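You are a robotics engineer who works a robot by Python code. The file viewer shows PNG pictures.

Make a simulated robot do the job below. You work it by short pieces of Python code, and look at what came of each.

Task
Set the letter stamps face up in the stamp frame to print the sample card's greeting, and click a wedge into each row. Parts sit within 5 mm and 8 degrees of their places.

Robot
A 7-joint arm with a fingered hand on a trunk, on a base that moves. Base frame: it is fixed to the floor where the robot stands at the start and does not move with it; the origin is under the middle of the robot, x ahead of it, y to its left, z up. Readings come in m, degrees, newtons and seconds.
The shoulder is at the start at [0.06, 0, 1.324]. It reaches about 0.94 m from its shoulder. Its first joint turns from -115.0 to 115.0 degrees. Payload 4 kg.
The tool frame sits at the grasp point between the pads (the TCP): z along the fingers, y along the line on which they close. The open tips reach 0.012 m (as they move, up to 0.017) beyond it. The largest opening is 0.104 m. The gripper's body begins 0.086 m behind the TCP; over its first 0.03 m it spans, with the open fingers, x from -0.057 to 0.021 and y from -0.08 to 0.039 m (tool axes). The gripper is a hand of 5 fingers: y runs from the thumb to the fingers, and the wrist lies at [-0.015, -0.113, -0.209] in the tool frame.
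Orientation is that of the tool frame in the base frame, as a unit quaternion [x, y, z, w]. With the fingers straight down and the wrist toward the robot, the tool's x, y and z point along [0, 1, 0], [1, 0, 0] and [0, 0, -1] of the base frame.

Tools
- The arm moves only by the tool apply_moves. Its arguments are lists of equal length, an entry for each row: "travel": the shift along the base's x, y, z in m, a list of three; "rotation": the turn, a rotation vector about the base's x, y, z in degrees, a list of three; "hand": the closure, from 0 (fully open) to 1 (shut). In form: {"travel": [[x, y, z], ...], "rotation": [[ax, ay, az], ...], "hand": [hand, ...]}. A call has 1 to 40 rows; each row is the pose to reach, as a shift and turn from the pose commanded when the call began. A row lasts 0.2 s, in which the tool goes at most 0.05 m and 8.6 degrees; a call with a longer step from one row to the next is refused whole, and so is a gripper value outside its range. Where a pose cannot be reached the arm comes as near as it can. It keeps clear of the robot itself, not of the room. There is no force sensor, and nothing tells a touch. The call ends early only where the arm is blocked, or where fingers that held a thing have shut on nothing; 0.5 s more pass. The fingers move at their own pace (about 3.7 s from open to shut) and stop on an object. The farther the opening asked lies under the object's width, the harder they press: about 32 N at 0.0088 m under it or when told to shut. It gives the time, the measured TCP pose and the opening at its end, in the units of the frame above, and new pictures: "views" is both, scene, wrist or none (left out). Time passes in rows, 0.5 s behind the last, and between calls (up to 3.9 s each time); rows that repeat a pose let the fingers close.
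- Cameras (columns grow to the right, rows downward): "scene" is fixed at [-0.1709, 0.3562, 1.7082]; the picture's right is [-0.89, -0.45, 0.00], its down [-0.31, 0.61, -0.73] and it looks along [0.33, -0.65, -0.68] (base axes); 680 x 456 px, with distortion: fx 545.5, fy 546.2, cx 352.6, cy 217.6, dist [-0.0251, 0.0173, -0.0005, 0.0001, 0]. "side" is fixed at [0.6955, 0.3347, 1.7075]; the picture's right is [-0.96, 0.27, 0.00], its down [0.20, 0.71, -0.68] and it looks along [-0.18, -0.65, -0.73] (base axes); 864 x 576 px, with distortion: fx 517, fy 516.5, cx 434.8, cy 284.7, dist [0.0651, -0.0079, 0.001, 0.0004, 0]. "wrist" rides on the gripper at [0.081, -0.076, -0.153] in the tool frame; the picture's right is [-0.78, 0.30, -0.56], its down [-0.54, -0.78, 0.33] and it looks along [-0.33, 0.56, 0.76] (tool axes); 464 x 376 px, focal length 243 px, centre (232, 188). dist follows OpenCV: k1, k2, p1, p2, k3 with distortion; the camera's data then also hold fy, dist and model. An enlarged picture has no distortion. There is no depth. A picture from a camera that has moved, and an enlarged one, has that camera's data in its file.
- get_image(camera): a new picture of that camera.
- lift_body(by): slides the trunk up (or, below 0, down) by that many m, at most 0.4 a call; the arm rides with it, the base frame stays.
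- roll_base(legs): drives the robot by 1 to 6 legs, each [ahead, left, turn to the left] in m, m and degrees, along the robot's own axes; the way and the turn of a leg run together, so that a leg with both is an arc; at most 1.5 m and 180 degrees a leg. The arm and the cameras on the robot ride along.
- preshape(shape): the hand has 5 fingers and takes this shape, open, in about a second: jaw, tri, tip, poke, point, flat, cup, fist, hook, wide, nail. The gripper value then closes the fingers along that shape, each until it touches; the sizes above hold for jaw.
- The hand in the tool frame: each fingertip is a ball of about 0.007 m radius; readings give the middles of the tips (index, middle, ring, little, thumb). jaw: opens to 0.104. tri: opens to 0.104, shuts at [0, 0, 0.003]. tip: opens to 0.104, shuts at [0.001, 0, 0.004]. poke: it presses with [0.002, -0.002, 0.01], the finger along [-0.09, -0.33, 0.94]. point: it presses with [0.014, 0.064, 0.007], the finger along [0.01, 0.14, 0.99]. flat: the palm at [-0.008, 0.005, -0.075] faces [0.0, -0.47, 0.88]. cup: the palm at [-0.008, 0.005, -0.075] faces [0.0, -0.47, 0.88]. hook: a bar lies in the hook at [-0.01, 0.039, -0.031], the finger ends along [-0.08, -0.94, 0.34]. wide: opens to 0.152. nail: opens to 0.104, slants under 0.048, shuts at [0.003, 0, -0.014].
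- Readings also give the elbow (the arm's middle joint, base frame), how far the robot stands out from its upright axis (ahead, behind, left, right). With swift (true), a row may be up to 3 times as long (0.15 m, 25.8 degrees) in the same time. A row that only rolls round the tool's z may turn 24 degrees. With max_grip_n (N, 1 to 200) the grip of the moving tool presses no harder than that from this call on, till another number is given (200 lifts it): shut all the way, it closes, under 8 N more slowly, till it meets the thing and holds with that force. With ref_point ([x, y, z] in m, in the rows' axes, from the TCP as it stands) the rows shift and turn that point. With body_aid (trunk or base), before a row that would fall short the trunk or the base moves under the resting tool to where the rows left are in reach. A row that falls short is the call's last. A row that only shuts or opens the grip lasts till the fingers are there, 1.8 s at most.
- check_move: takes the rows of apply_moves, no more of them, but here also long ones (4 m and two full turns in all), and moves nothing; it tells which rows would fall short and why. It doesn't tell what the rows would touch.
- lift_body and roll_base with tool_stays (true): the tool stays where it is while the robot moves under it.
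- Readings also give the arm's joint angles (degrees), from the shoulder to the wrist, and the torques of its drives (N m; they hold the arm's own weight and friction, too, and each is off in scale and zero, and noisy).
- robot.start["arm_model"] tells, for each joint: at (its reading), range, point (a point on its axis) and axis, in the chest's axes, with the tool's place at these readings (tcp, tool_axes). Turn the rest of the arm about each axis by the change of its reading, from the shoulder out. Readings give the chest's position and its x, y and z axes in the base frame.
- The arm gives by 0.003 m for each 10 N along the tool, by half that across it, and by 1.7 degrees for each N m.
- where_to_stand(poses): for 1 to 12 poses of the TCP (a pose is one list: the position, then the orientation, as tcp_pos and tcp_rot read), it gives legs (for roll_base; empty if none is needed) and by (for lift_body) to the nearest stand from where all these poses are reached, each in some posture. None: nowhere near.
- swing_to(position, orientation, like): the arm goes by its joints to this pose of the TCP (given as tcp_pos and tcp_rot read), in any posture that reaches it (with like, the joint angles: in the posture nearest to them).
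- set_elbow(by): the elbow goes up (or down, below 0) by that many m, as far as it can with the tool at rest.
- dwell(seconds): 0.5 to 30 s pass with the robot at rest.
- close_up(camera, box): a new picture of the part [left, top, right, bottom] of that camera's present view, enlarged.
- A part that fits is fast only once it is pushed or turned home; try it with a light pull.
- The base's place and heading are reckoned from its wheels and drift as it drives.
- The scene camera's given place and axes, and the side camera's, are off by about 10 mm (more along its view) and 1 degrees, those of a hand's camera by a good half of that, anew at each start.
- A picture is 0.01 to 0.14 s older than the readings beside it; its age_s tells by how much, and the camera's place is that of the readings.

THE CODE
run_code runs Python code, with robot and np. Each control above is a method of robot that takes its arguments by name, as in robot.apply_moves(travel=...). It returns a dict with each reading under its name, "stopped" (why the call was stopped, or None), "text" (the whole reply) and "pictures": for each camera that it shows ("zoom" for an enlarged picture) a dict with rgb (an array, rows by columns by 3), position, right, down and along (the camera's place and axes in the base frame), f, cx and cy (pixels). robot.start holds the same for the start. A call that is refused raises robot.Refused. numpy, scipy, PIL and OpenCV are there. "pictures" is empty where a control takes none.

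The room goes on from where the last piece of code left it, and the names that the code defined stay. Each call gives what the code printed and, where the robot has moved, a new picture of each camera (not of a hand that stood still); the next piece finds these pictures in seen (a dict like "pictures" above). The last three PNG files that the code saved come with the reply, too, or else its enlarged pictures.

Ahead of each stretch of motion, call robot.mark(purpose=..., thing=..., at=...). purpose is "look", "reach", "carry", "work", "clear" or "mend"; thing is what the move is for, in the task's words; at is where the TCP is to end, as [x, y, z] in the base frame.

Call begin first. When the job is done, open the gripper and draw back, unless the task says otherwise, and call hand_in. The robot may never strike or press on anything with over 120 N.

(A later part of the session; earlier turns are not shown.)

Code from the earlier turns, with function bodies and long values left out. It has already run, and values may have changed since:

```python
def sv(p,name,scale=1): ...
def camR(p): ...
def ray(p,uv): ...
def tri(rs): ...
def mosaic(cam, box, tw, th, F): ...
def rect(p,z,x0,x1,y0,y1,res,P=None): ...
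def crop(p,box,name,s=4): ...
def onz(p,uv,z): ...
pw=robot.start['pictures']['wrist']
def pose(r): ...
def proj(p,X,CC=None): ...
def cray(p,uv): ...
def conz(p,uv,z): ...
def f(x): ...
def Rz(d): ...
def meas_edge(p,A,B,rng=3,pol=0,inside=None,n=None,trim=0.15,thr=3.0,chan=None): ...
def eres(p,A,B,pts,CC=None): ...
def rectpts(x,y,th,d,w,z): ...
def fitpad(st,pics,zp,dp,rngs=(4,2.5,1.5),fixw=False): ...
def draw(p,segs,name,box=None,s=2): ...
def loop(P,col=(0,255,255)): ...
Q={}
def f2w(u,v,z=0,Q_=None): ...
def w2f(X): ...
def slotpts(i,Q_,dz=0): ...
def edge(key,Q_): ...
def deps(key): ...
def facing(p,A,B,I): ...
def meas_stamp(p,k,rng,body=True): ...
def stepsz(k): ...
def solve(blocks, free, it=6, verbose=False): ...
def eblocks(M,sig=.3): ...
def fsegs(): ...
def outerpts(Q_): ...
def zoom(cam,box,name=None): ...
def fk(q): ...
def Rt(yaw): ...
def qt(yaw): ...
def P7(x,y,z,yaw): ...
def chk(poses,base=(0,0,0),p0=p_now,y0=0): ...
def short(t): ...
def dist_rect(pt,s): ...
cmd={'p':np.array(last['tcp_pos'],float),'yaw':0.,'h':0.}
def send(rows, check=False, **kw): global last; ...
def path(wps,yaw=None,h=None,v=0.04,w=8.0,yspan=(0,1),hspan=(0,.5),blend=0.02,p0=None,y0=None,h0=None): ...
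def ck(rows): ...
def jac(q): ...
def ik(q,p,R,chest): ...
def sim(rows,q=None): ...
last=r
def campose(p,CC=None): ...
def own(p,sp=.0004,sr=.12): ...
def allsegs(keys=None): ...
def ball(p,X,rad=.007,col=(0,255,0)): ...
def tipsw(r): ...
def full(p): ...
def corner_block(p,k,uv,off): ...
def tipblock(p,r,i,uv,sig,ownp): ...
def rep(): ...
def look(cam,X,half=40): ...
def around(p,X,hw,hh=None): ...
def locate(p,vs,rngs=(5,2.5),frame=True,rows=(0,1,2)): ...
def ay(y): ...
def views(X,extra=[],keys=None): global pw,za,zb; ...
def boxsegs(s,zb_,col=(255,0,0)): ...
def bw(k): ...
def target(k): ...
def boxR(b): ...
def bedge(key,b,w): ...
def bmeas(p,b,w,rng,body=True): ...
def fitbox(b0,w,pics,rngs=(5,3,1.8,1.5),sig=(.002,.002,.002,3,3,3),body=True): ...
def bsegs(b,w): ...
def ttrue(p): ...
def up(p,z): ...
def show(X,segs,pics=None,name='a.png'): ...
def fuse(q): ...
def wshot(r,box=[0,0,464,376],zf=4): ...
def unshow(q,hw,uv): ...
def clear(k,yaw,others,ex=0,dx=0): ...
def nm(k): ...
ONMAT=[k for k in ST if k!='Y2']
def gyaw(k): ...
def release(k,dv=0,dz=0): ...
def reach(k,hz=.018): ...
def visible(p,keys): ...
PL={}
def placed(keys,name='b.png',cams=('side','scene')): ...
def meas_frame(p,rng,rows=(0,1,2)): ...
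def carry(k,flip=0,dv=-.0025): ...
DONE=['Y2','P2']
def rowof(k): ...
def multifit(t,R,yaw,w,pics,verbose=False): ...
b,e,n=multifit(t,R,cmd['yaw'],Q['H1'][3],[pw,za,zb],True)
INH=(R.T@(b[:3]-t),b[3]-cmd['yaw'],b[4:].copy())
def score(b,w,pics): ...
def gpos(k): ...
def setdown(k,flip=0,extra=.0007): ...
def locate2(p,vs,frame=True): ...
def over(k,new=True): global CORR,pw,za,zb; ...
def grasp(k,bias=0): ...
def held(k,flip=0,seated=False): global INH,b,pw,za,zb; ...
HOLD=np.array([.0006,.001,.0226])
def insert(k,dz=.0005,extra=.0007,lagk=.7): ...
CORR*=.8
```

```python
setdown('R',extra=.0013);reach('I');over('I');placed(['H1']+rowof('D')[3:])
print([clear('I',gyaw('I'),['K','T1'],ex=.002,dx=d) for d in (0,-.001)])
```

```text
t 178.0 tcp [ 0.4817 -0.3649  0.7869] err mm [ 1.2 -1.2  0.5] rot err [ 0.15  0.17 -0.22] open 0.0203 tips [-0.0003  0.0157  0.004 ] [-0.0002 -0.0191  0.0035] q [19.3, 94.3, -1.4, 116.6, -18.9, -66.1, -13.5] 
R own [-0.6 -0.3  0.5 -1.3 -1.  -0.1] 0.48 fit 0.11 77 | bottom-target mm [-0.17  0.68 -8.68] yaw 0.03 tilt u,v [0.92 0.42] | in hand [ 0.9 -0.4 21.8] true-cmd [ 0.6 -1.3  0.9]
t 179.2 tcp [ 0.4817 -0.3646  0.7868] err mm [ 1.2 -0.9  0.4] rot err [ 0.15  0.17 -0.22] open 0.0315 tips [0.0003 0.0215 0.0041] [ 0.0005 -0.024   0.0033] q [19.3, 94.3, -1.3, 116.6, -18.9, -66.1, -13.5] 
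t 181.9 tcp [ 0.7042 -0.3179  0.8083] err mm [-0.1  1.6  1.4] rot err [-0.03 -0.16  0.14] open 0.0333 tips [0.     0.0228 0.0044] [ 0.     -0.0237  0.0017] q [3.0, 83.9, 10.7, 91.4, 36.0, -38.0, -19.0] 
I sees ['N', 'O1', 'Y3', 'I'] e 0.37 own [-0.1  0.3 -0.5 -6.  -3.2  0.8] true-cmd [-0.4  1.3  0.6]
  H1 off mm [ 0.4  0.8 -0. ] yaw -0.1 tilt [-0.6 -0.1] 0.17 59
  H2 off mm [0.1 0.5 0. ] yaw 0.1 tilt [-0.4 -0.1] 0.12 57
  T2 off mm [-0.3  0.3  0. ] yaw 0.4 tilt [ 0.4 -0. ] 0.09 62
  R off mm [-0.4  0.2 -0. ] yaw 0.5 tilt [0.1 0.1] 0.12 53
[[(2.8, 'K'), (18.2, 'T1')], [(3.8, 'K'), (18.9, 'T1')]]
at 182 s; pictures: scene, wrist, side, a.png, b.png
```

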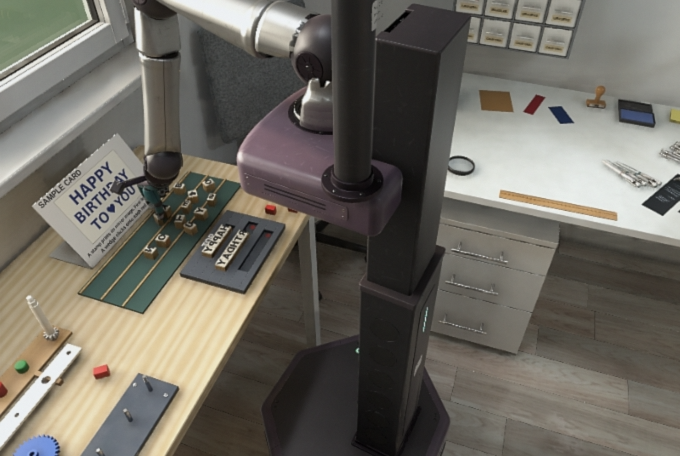

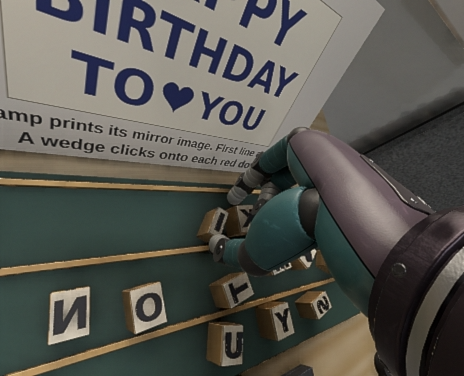

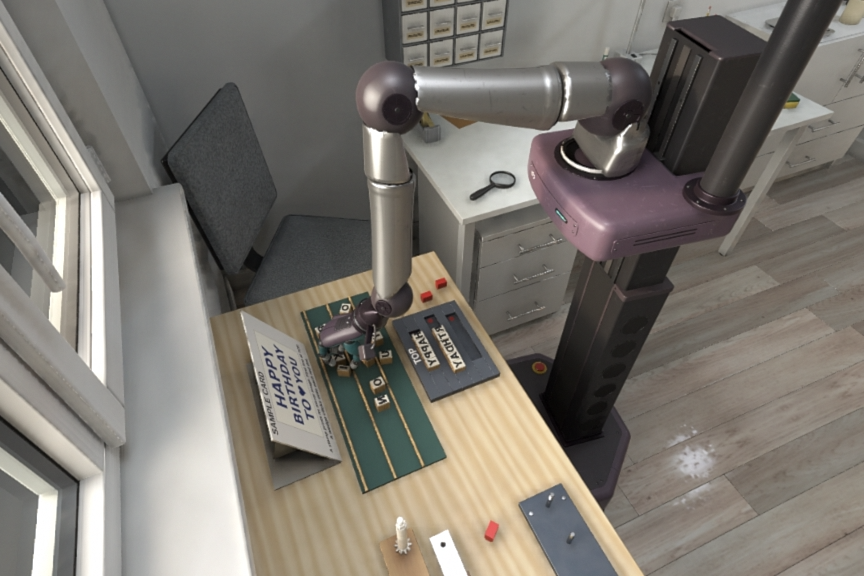

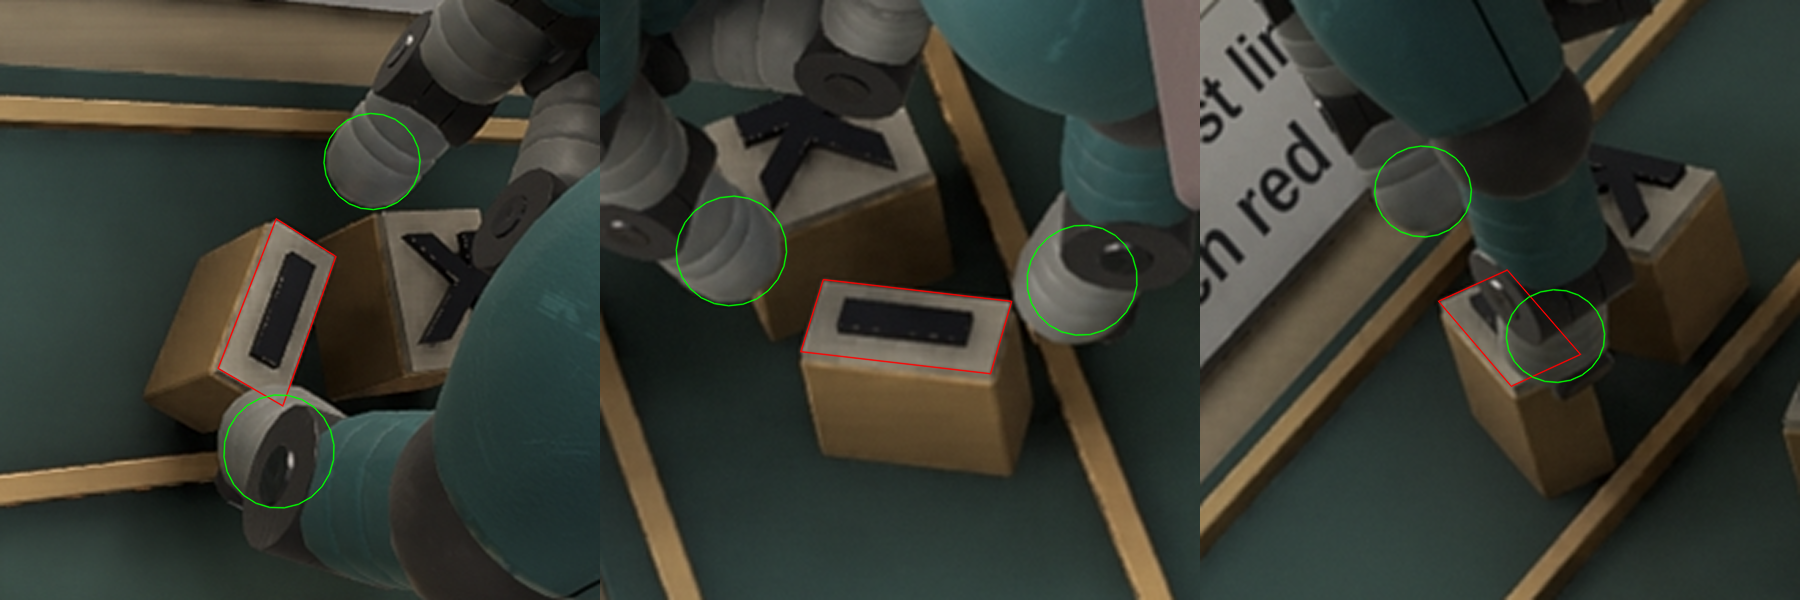

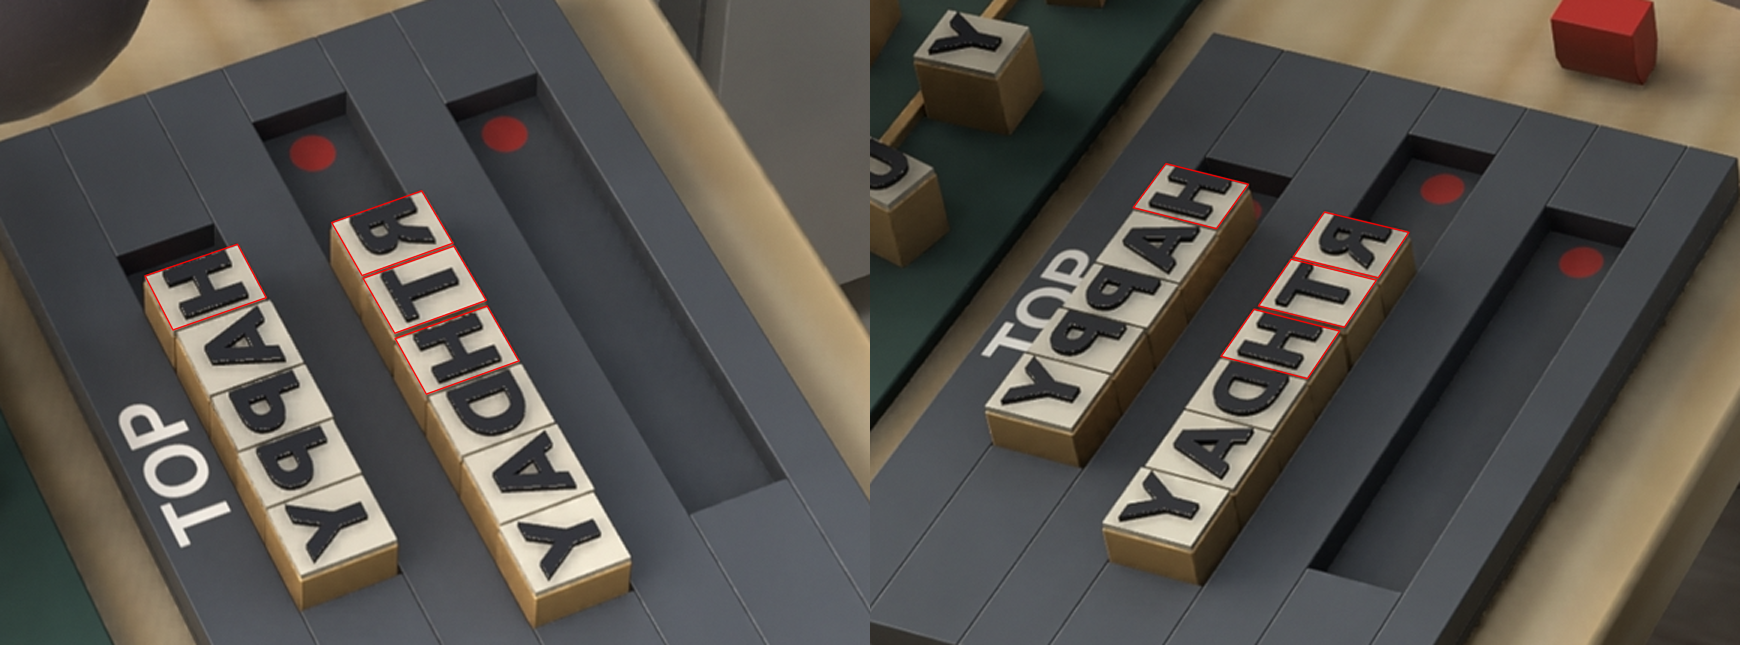

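```python
CORR=np.array([-.0003,0.0001,.0004])
grasp('I');carry('I');held('I')
```

```text
t 184.6 tcp [ 0.7047 -0.3186  0.7873] err mm [ 0.1  1.  -1.2] rot err [-0.03 -0.16  0.14] open 0.0236 tips [0.0011 0.0158 0.0047] [ 0.     -0.0194  0.002 ] q [3.0, 87.0, 10.6, 88.4, 35.1, -38.1, -18.6] 
t 187.5 tcp [ 0.4826 -0.384   0.8   ] err mm [ 0.2 -0.2  0.1] rot err [ 0.15  0.17 -0.14] open 0.0231 tips [0.     0.0154 0.0043] [ 0.     -0.0194  0.002 ] q [24.2, 91.5, -1.6, 117.8, -22.5, -63.9, -15.4] 
I own [-1.   0.2  0.2 -1.9  3.1 -1.2] 0.36 fit 0.18 109 | bottom-target mm [-2.62 -3.29  4.83] yaw -0.43 tilt u,v [0.33 1.87] | in hand [-0.3 -0.9 21.4] true-cmd [-0.6  0.   0.7]
at 187 s; pictures: scene, wrist, side, a.png
```

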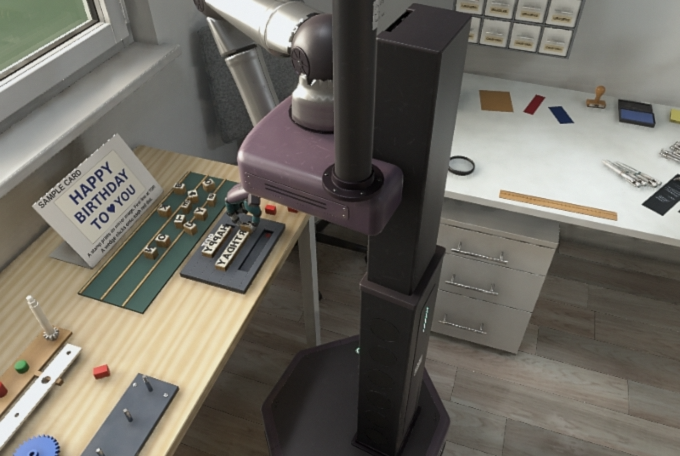

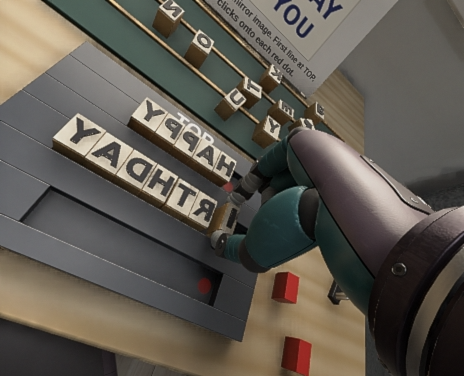

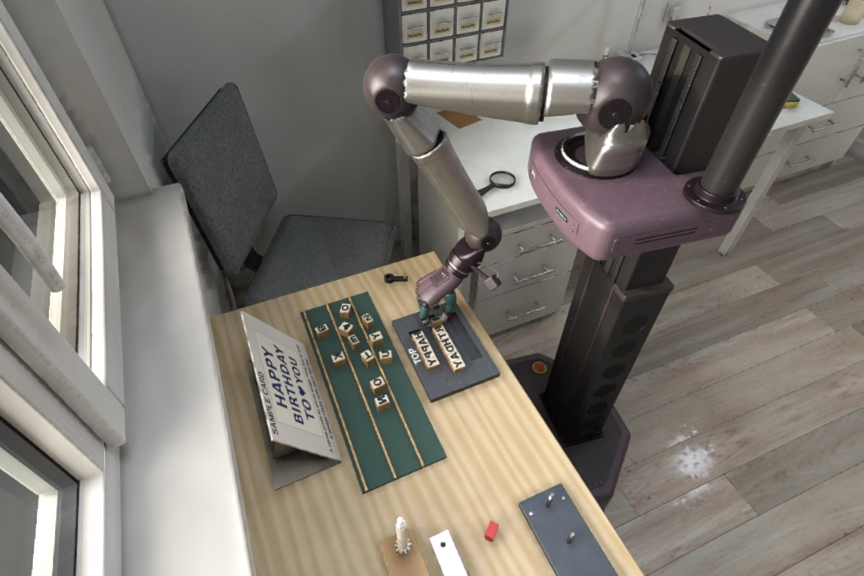

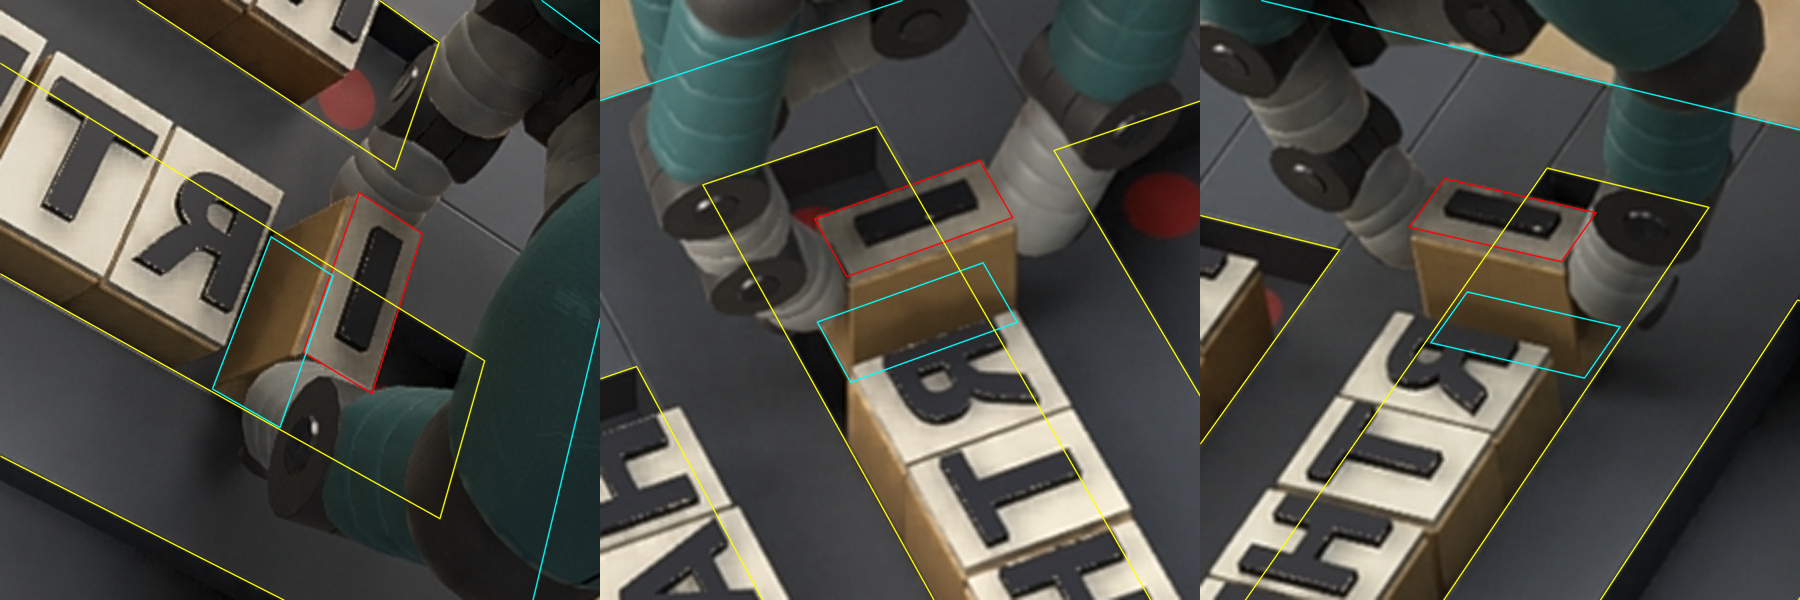

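```python
def setdown(k,flip=0,extra=.001,lagk=.7):
    dz=float(np.clip(.0226-INH[0][2],.0002,.0009))
    insert(k,dz=dz,extra=extra,lagk=lagk);held(k,flip,seated=True)
    l=w2f(b[:3]); assert l[2]<-.0066 and np.abs(b[4:]).max()<4,'not seated'
    release(k,dz=-(l[2]+.008) if l[2]>-.0072 else 0); DONE.append(k)
setdown('I',extra=.001)
g=gpos('B');pl=f2w(*target('B'),.014)
pre=[(up(cmd['p'],.826),8,.7),(up(g,.826),16,.7),(g,16,.7),(up(g,.838),16,.7)]
for y in (188.2,-171.8):
    rows=path([up(pl,.838),pl],yaw=y,p0=up(g,.838),y0=16,yspan=(0,.8));print(y,len(rows),ck(pre+rows))
for y in (196.3,-163.7):
    rows=path([up(cmd['p'],.826),up(g,.826),g],yaw=y,yspan=(.1,.9));print(y,len(rows),ck(rows))
```

```text
t 189.0 tcp [ 0.4827 -0.3797  0.7879] err mm [-1.1 -0.5  1. ] rot err [ 0.05  0.41 -0.01] open 0.0231 tips [0.     0.0154 0.0043] [ 0.     -0.0194  0.002 ] q [23.6, 93.4, -1.2, 115.7, -22.0, -63.5, -15.6] 
I own [ 0.6 -0.4 -0.1 -1.3  1.4 -1.1] 0.56 fit 0.27 77 | bottom-target mm [-0.74  1.84 -6.63] yaw -0.16 tilt u,v [1.62 2.15] | in hand [ 0.9 -1.6 20.2] true-cmd [ 0.  -0.2  0.8]
t 190.6 tcp [ 0.4828 -0.3792  0.7864] err mm [-1.   0.   0.8] rot err [ 0.14  0.34 -0.01] open 0.0292 tips [0.0004 0.0191 0.0041] [ 0.0001 -0.0228  0.0031] q [23.7, 93.6, -1.2, 115.5, -22.2, -63.6, -15.6] 
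188.2 25 every row is in reach
-171.8 27 every row is in reach
196.3 28 would fall short: row 27, 28 (row 27: joint 4 at its end (1 is at the shoulder); short by 0.007 m and 0.0 degrees; the last pose is in reach with the trunk moved by -0.05
-163.7 26 would fall short: row 25, 26 (row 25: joint 4 at its end (1 is at the shoulder); short by 0.007 m and 0.0 degrees; the last pose is in reach with the trunk moved by -0.05
at 191 s; pictures: scene, wrist, side, a.png
```

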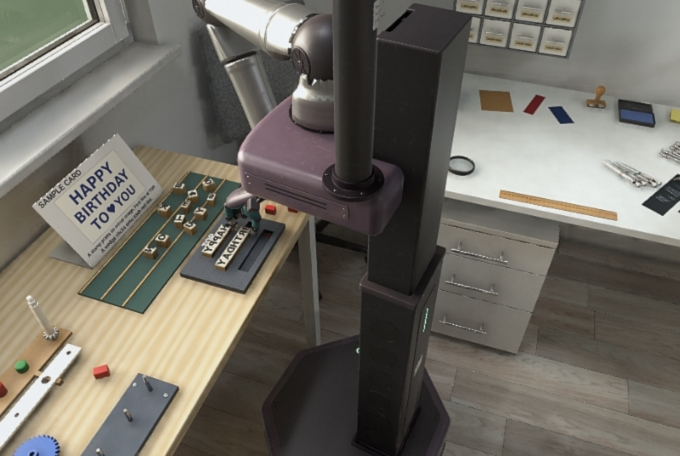

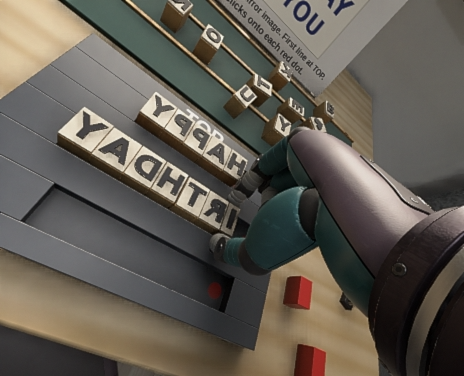

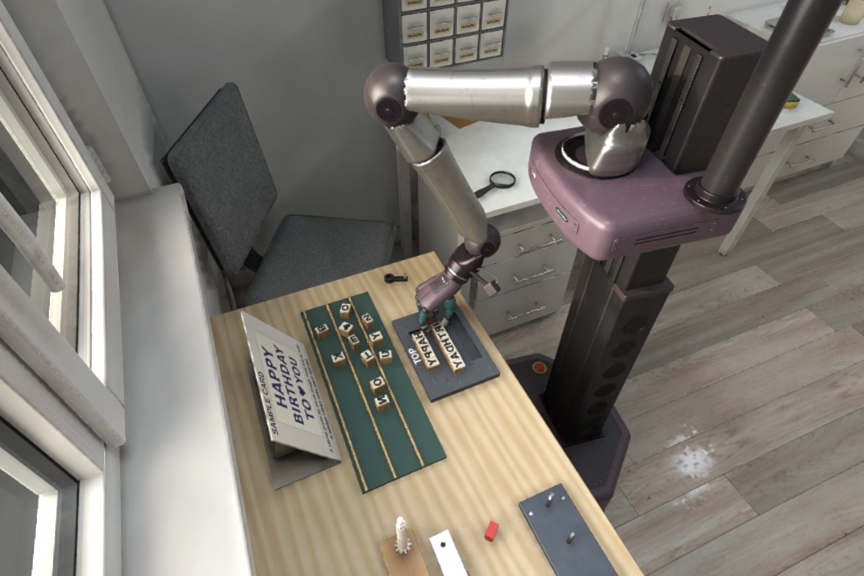

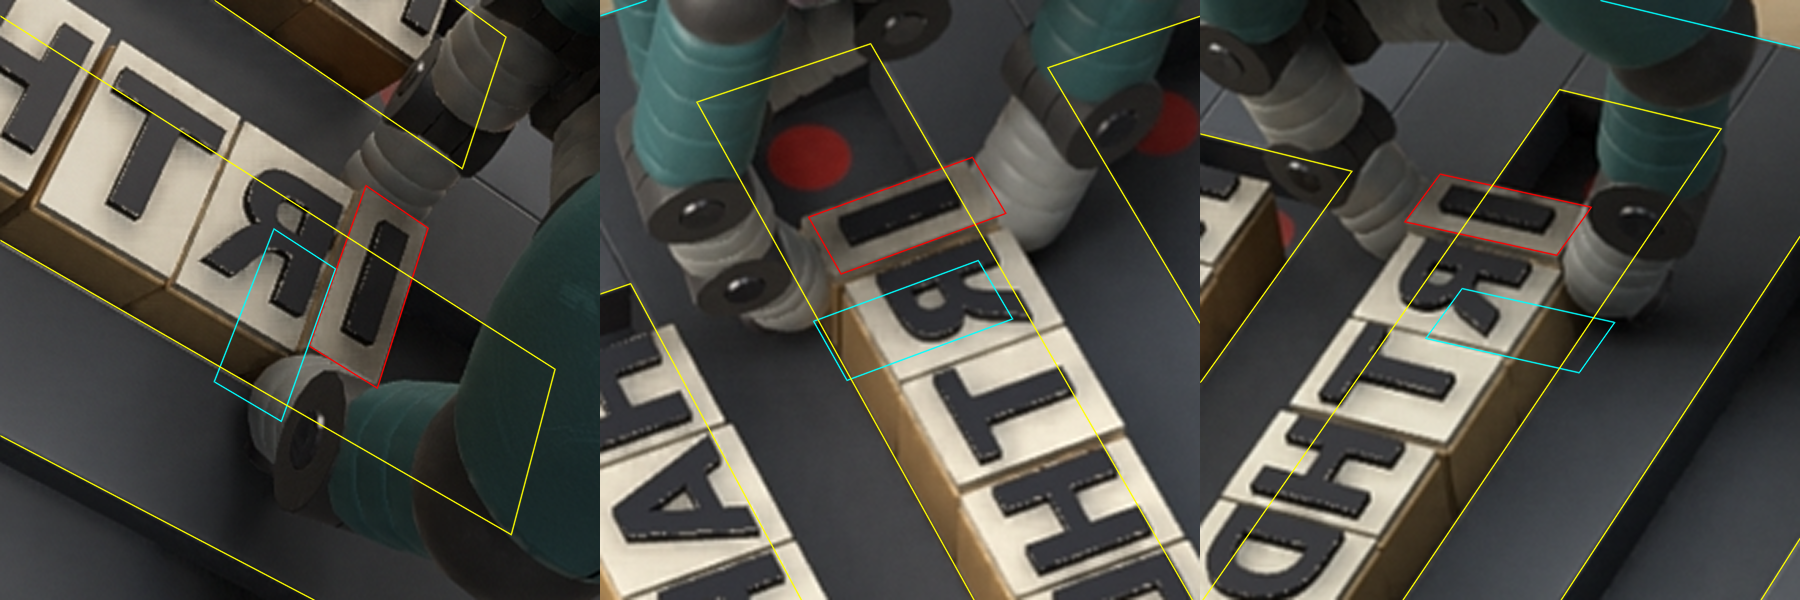

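```python
reach('B');over('B');placed(rowof('D')[3:])
```

```text
t 193.3 tcp [ 0.7348 -0.4399  0.8064] err mm [-0.7 -1.1 -0.5] rot err [-0.16 -0.02 -0.19] open 0.034 tips [-0.0004  0.0227  0.0037] [ 0.0001 -0.0228  0.0031] q [28.2, 85.8, 10.7, 79.4, -51.3, -19.0, 7.5] 
B sees ['K', 'E', 'HE', 'O2', 'S', 'B'] e 0.38 own [-0.3 -0.6  0.7 -0.6 -1.5 -1.4] true-cmd [-0.9 -1.2  0.6]
  H2 off mm [0.1 0.5 0. ] yaw 0.1 tilt [-0.6 -0.1] 0.15 58
  T2 off mm [-0.3  0.3  0. ] yaw 0.4 tilt [ 0.4 -0.1] 0.09 63
  R off mm [-0.4  0.5  0. ] yaw 0.3 tilt [0.4 0.1] 0.08 50
  I off mm [ 0.4  0.6 -0. ] yaw 0.1 tilt [0.5 0. ] 0.06 52
at 193 s; pictures: scene, wrist, side, a.png, b.png
```

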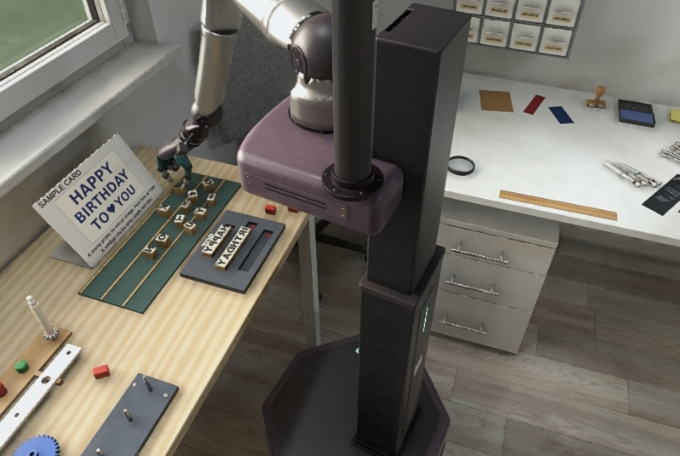

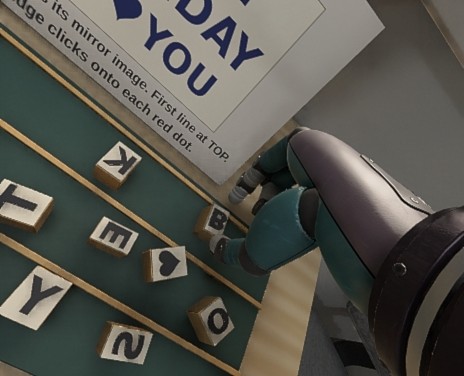

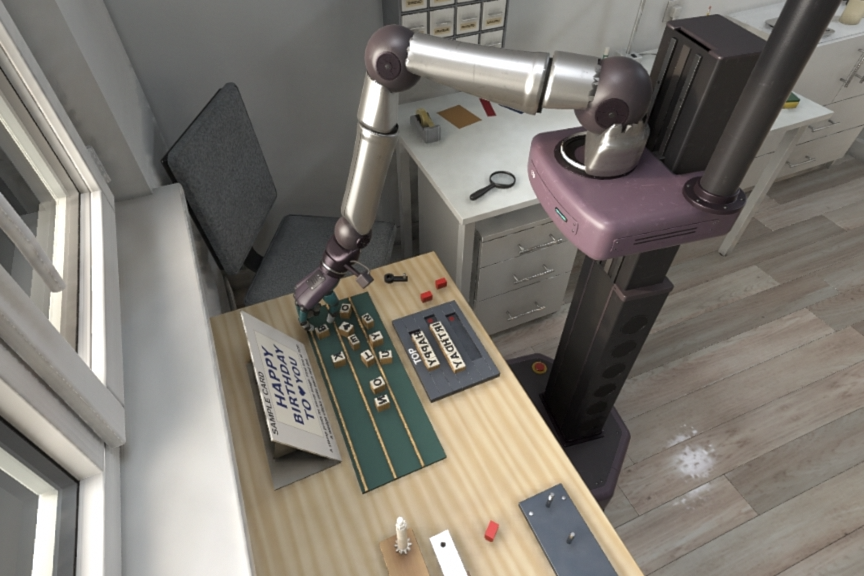

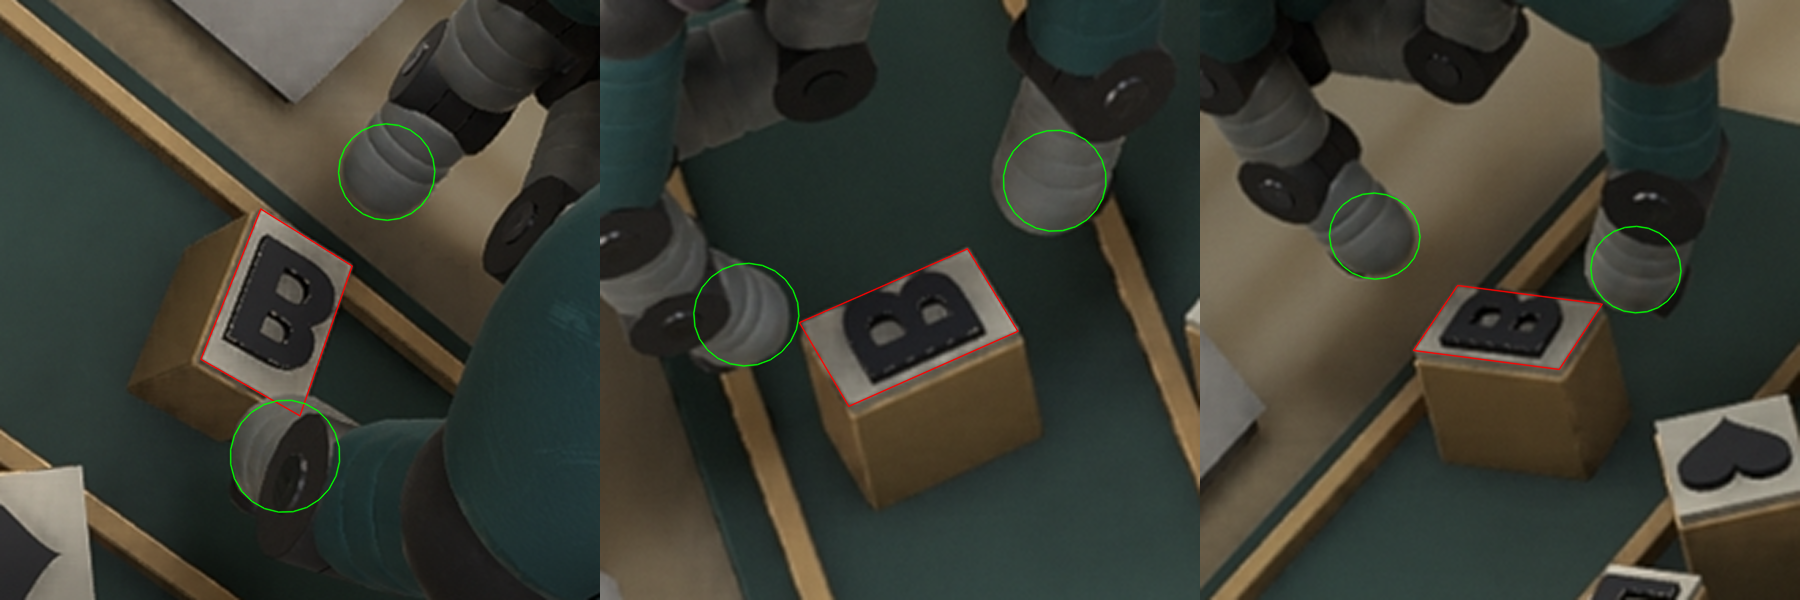

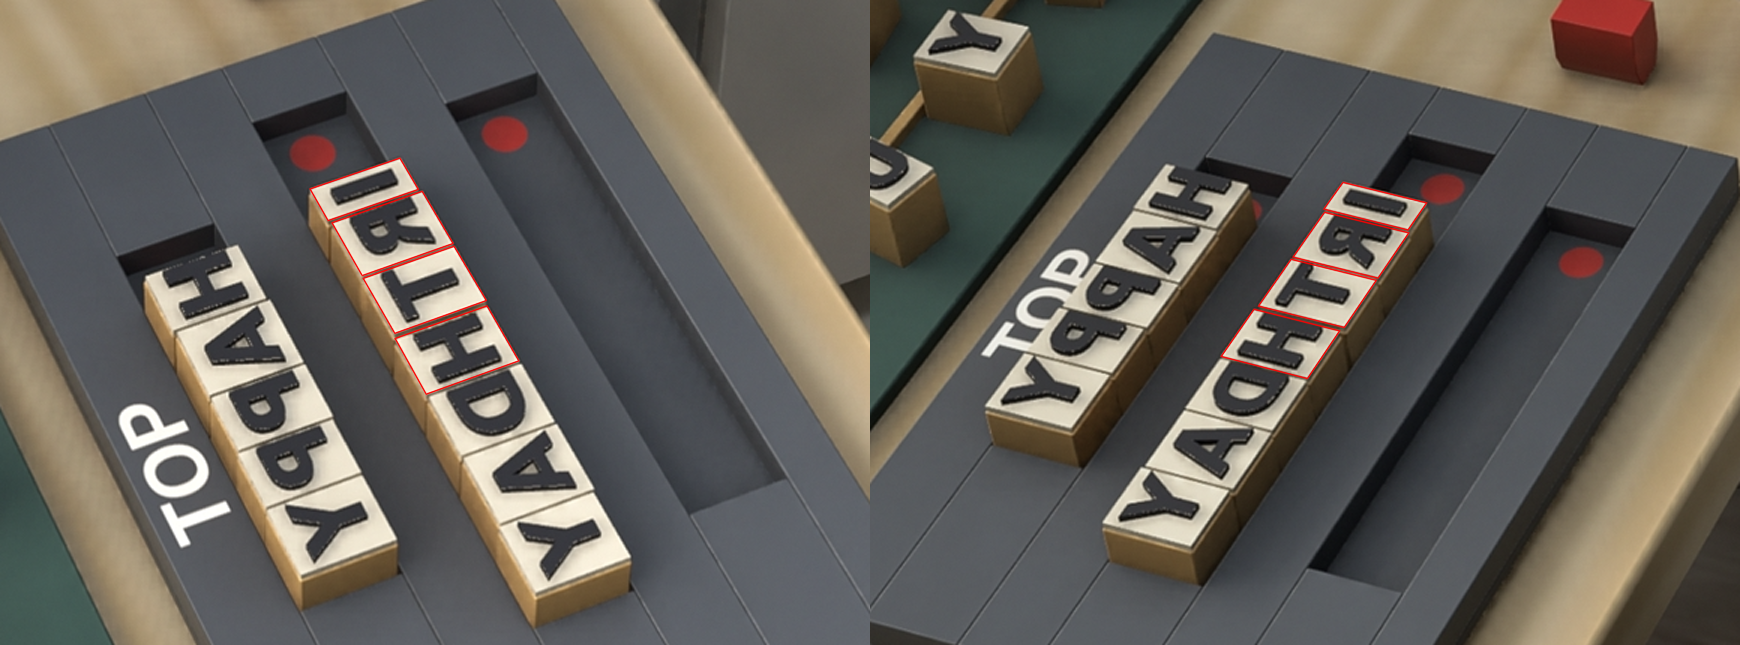

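```python
CORR*=.6
grasp('B')
pw=wshot(last,[60,140,290,376],3);own(pw,.0008,.12);X=np.r_[Q['B'][:2],.78];za=look('side',X);zb=look('scene',X)
locate2(pw,visible(pw,ONMAT),frame=False);t,R=ttrue(pw)
b,e,n=multifit(t,R,cmd['yaw'],Q['B'][3],[pw,za,zb]);HB=R.T@(b[:3]-t);print('in hand',HB,b[2]-Q['G'][3],b[3]-cmd['yaw'],b[4:],e,n)
u,v=target('B'); yaw=Q['FP'][2]+180
hov=f2w(u,v-.0045,.004)-Rt(yaw)@HB
robot.mark(purpose='carry',thing=nm('B'),at=[float(x) for x in f2w(u,v,.014)])
rows=path([up(cmd['p'],.838),up(hov,.838),hov],yaw=yaw,yspan=(.2,.84),blend=.02)
send(rows)
HOLD0=HOLD.copy();HOLD=HB.copy();held('B',flip=180)
```

```text
t 196.0 tcp [ 0.7373 -0.4393  0.7867] err mm [ 1.2 -1.3 -1.9] rot err [-0.32 -0.05 -0.19] open 0.0235 tips [-0.0001  0.0181  0.0039] [ 0.0006 -0.0179  0.0011] q [27.9, 88.7, 10.7, 76.5, -51.5, -19.2, 7.4] 
in hand [0.00097 0.0009  0.02304] -6.447473222737088e-05 0.298430301922739 [-0.25919  1.03313] 0.17359716707997275 133
t 202.1 tcp [ 0.4874 -0.3988  0.8024] err mm [0.9 0.2 1.1] rot err [-0.24 -0.1   0.02] open 0.0227 tips [-0.0001  0.0181  0.0039] [ 0.0012 -0.0186  0.0038] q [-21.1, 91.8, -29.2, 89.3, -137.7, -49.9, -38.5] 
B own [ 1.7 -1.6  0.3  2.2  0.3  1.1] 0.55 fit 0.18 68 | bottom-target mm [ 1.94 -6.77  5.27] yaw -0.28 tilt u,v [-1.15 -0.24] | in hand [ 1.4  1.2 23.4] true-cmd [ 2.4 -1.5  1.6]
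at 202 s; pictures: scene, wrist, side, a.png
```

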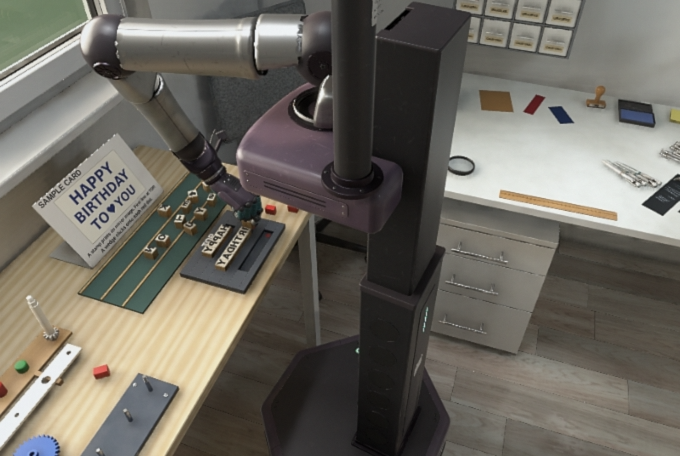

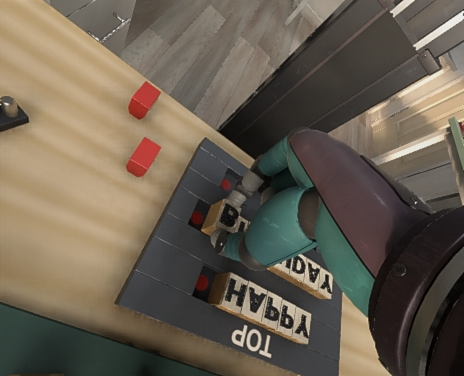

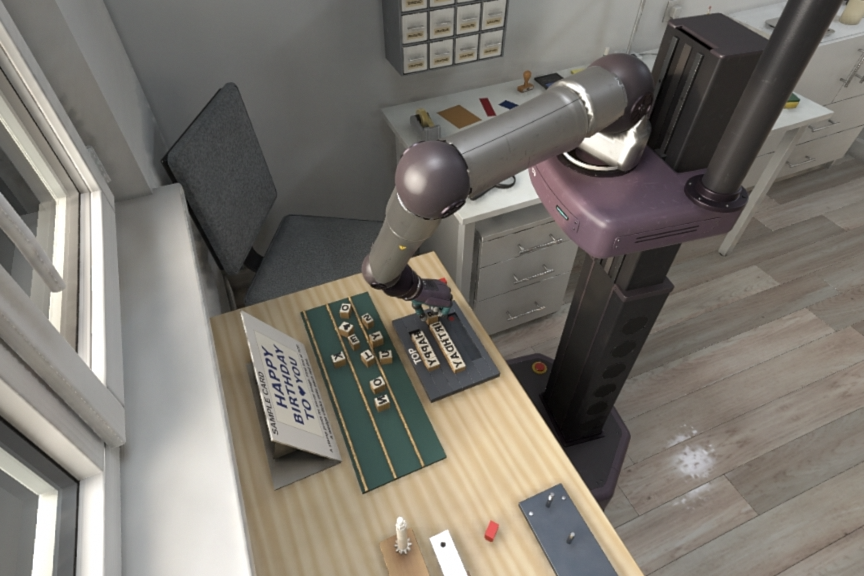

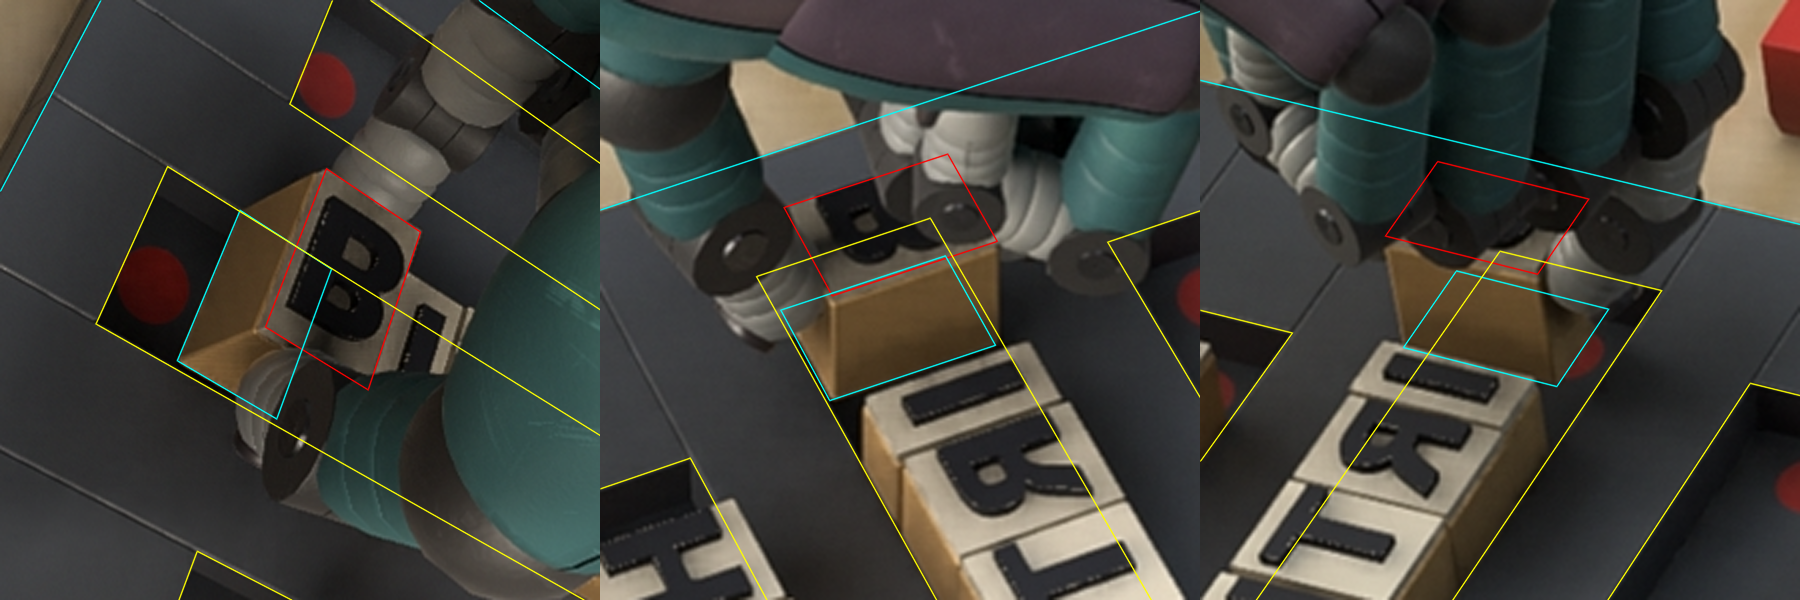

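```python
Rf=Rz(Q['FP'][2]);p0=cmd['p'].copy()
send([(p0+Rf@[-.0017,.0015,-.0018],cmd['yaw']+.2,1),(p0+Rf@[-.0017,.003,-.0035],cmd['yaw']+.2,1)])
held('B',flip=180)
```

```text
t 202.9 tcp [ 0.4855 -0.3962  0.799 ] err mm [1.1 0.1 1.2] rot err [-0.22 -0.26 -0.18] open 0.0227 tips [-0.0001  0.0181  0.0039] [ 0.0012 -0.0186  0.0038] q [-21.4, 92.3, -28.8, 89.1, -137.4, -49.6, -38.3] 
B own [ 1.5 -1.7  0.3  1.2  3.5  2.5] 0.68 fit 0.16 62 | bottom-target mm [ 0.76 -3.89  1.39] yaw -0.49 tilt u,v [-1.15 -0.21] | in hand [ 1.4  1.2 23.4] true-cmd [ 3.  -1.5  1.3]
at 203 s; pictures: scene, wrist, side, a.png
```

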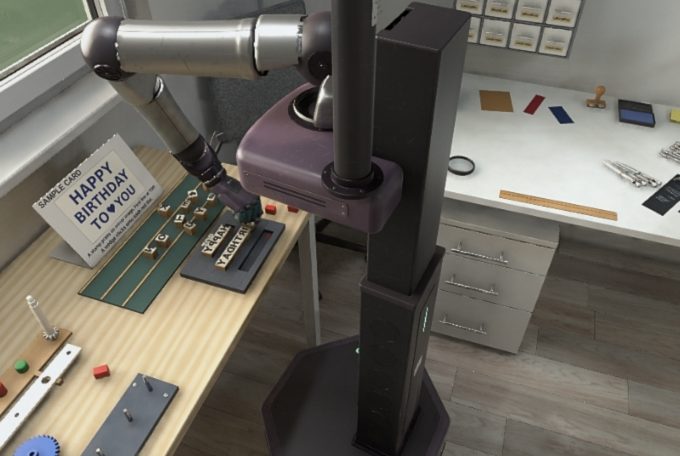

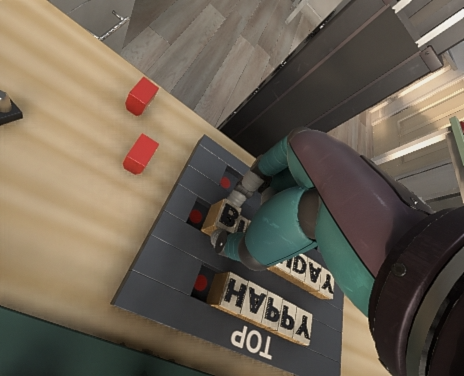

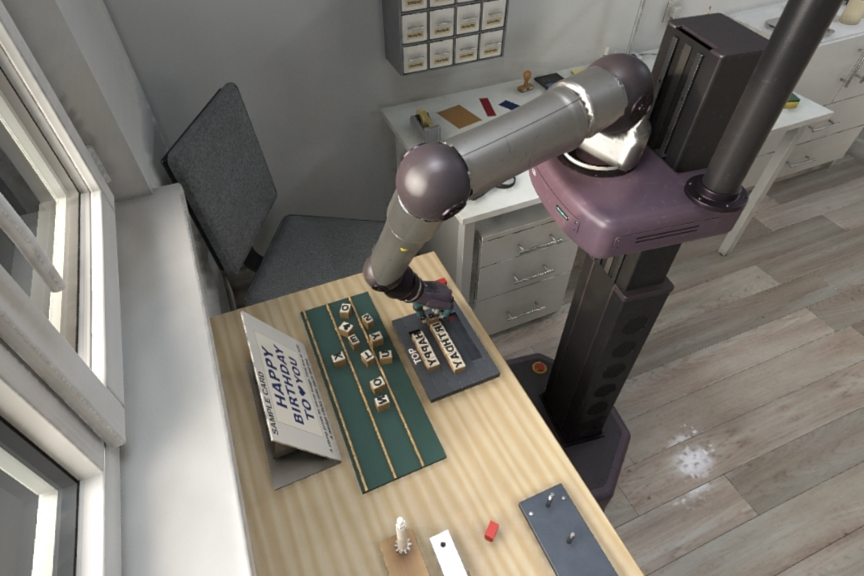

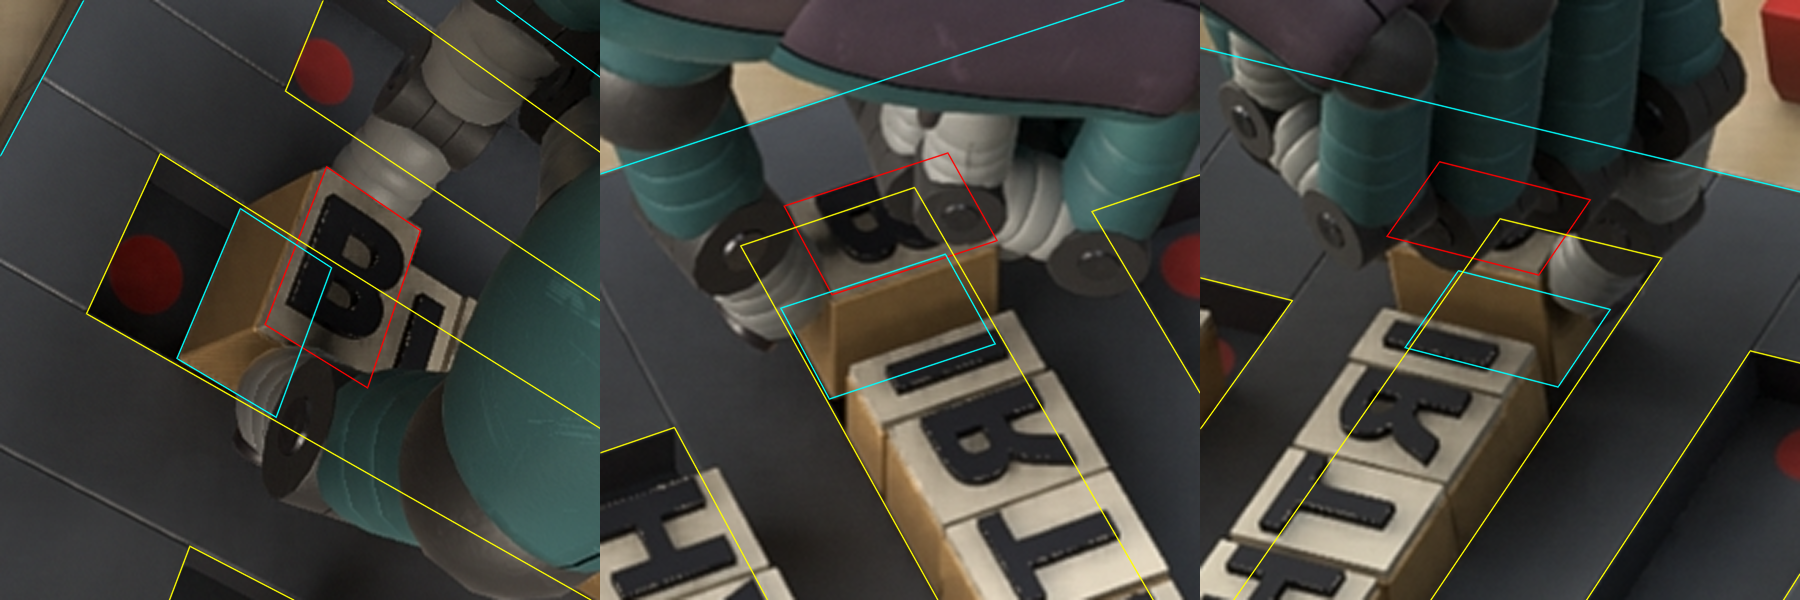

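```python
b[:3]-=Rz(Q['FP'][2])@[.00015,0,0]
insert('B',dz=.0003,extra=.0012)
try: held('B',180,seated=True)
except AssertionError as e: print(e)
```

```text
t 204.6 tcp [ 0.4834 -0.3915  0.7881] err mm [0.2 0.3 0.4] rot err [-0.24 -0.1  -0.19] open 0.0231 tips [-0.0001  0.0181  0.0039] [-0.0001 -0.018   0.0027] q [-21.9, 93.7, -28.3, 88.0, -137.1, -49.2, -37.8] 
B own [ 1.6 -2.   0.8  1.2 -0.1  1.1] 0.84 fit 0.08 43 | bottom-target mm [-0.66  0.98 -8.18] yaw 1.58 tilt u,v [-1.04  0.07] | in hand [ 1.3  1.2 22.8] true-cmd [ 2.1 -1.6  1.2]
poor fit
at 205 s; pictures: scene, wrist, side, a.png
```

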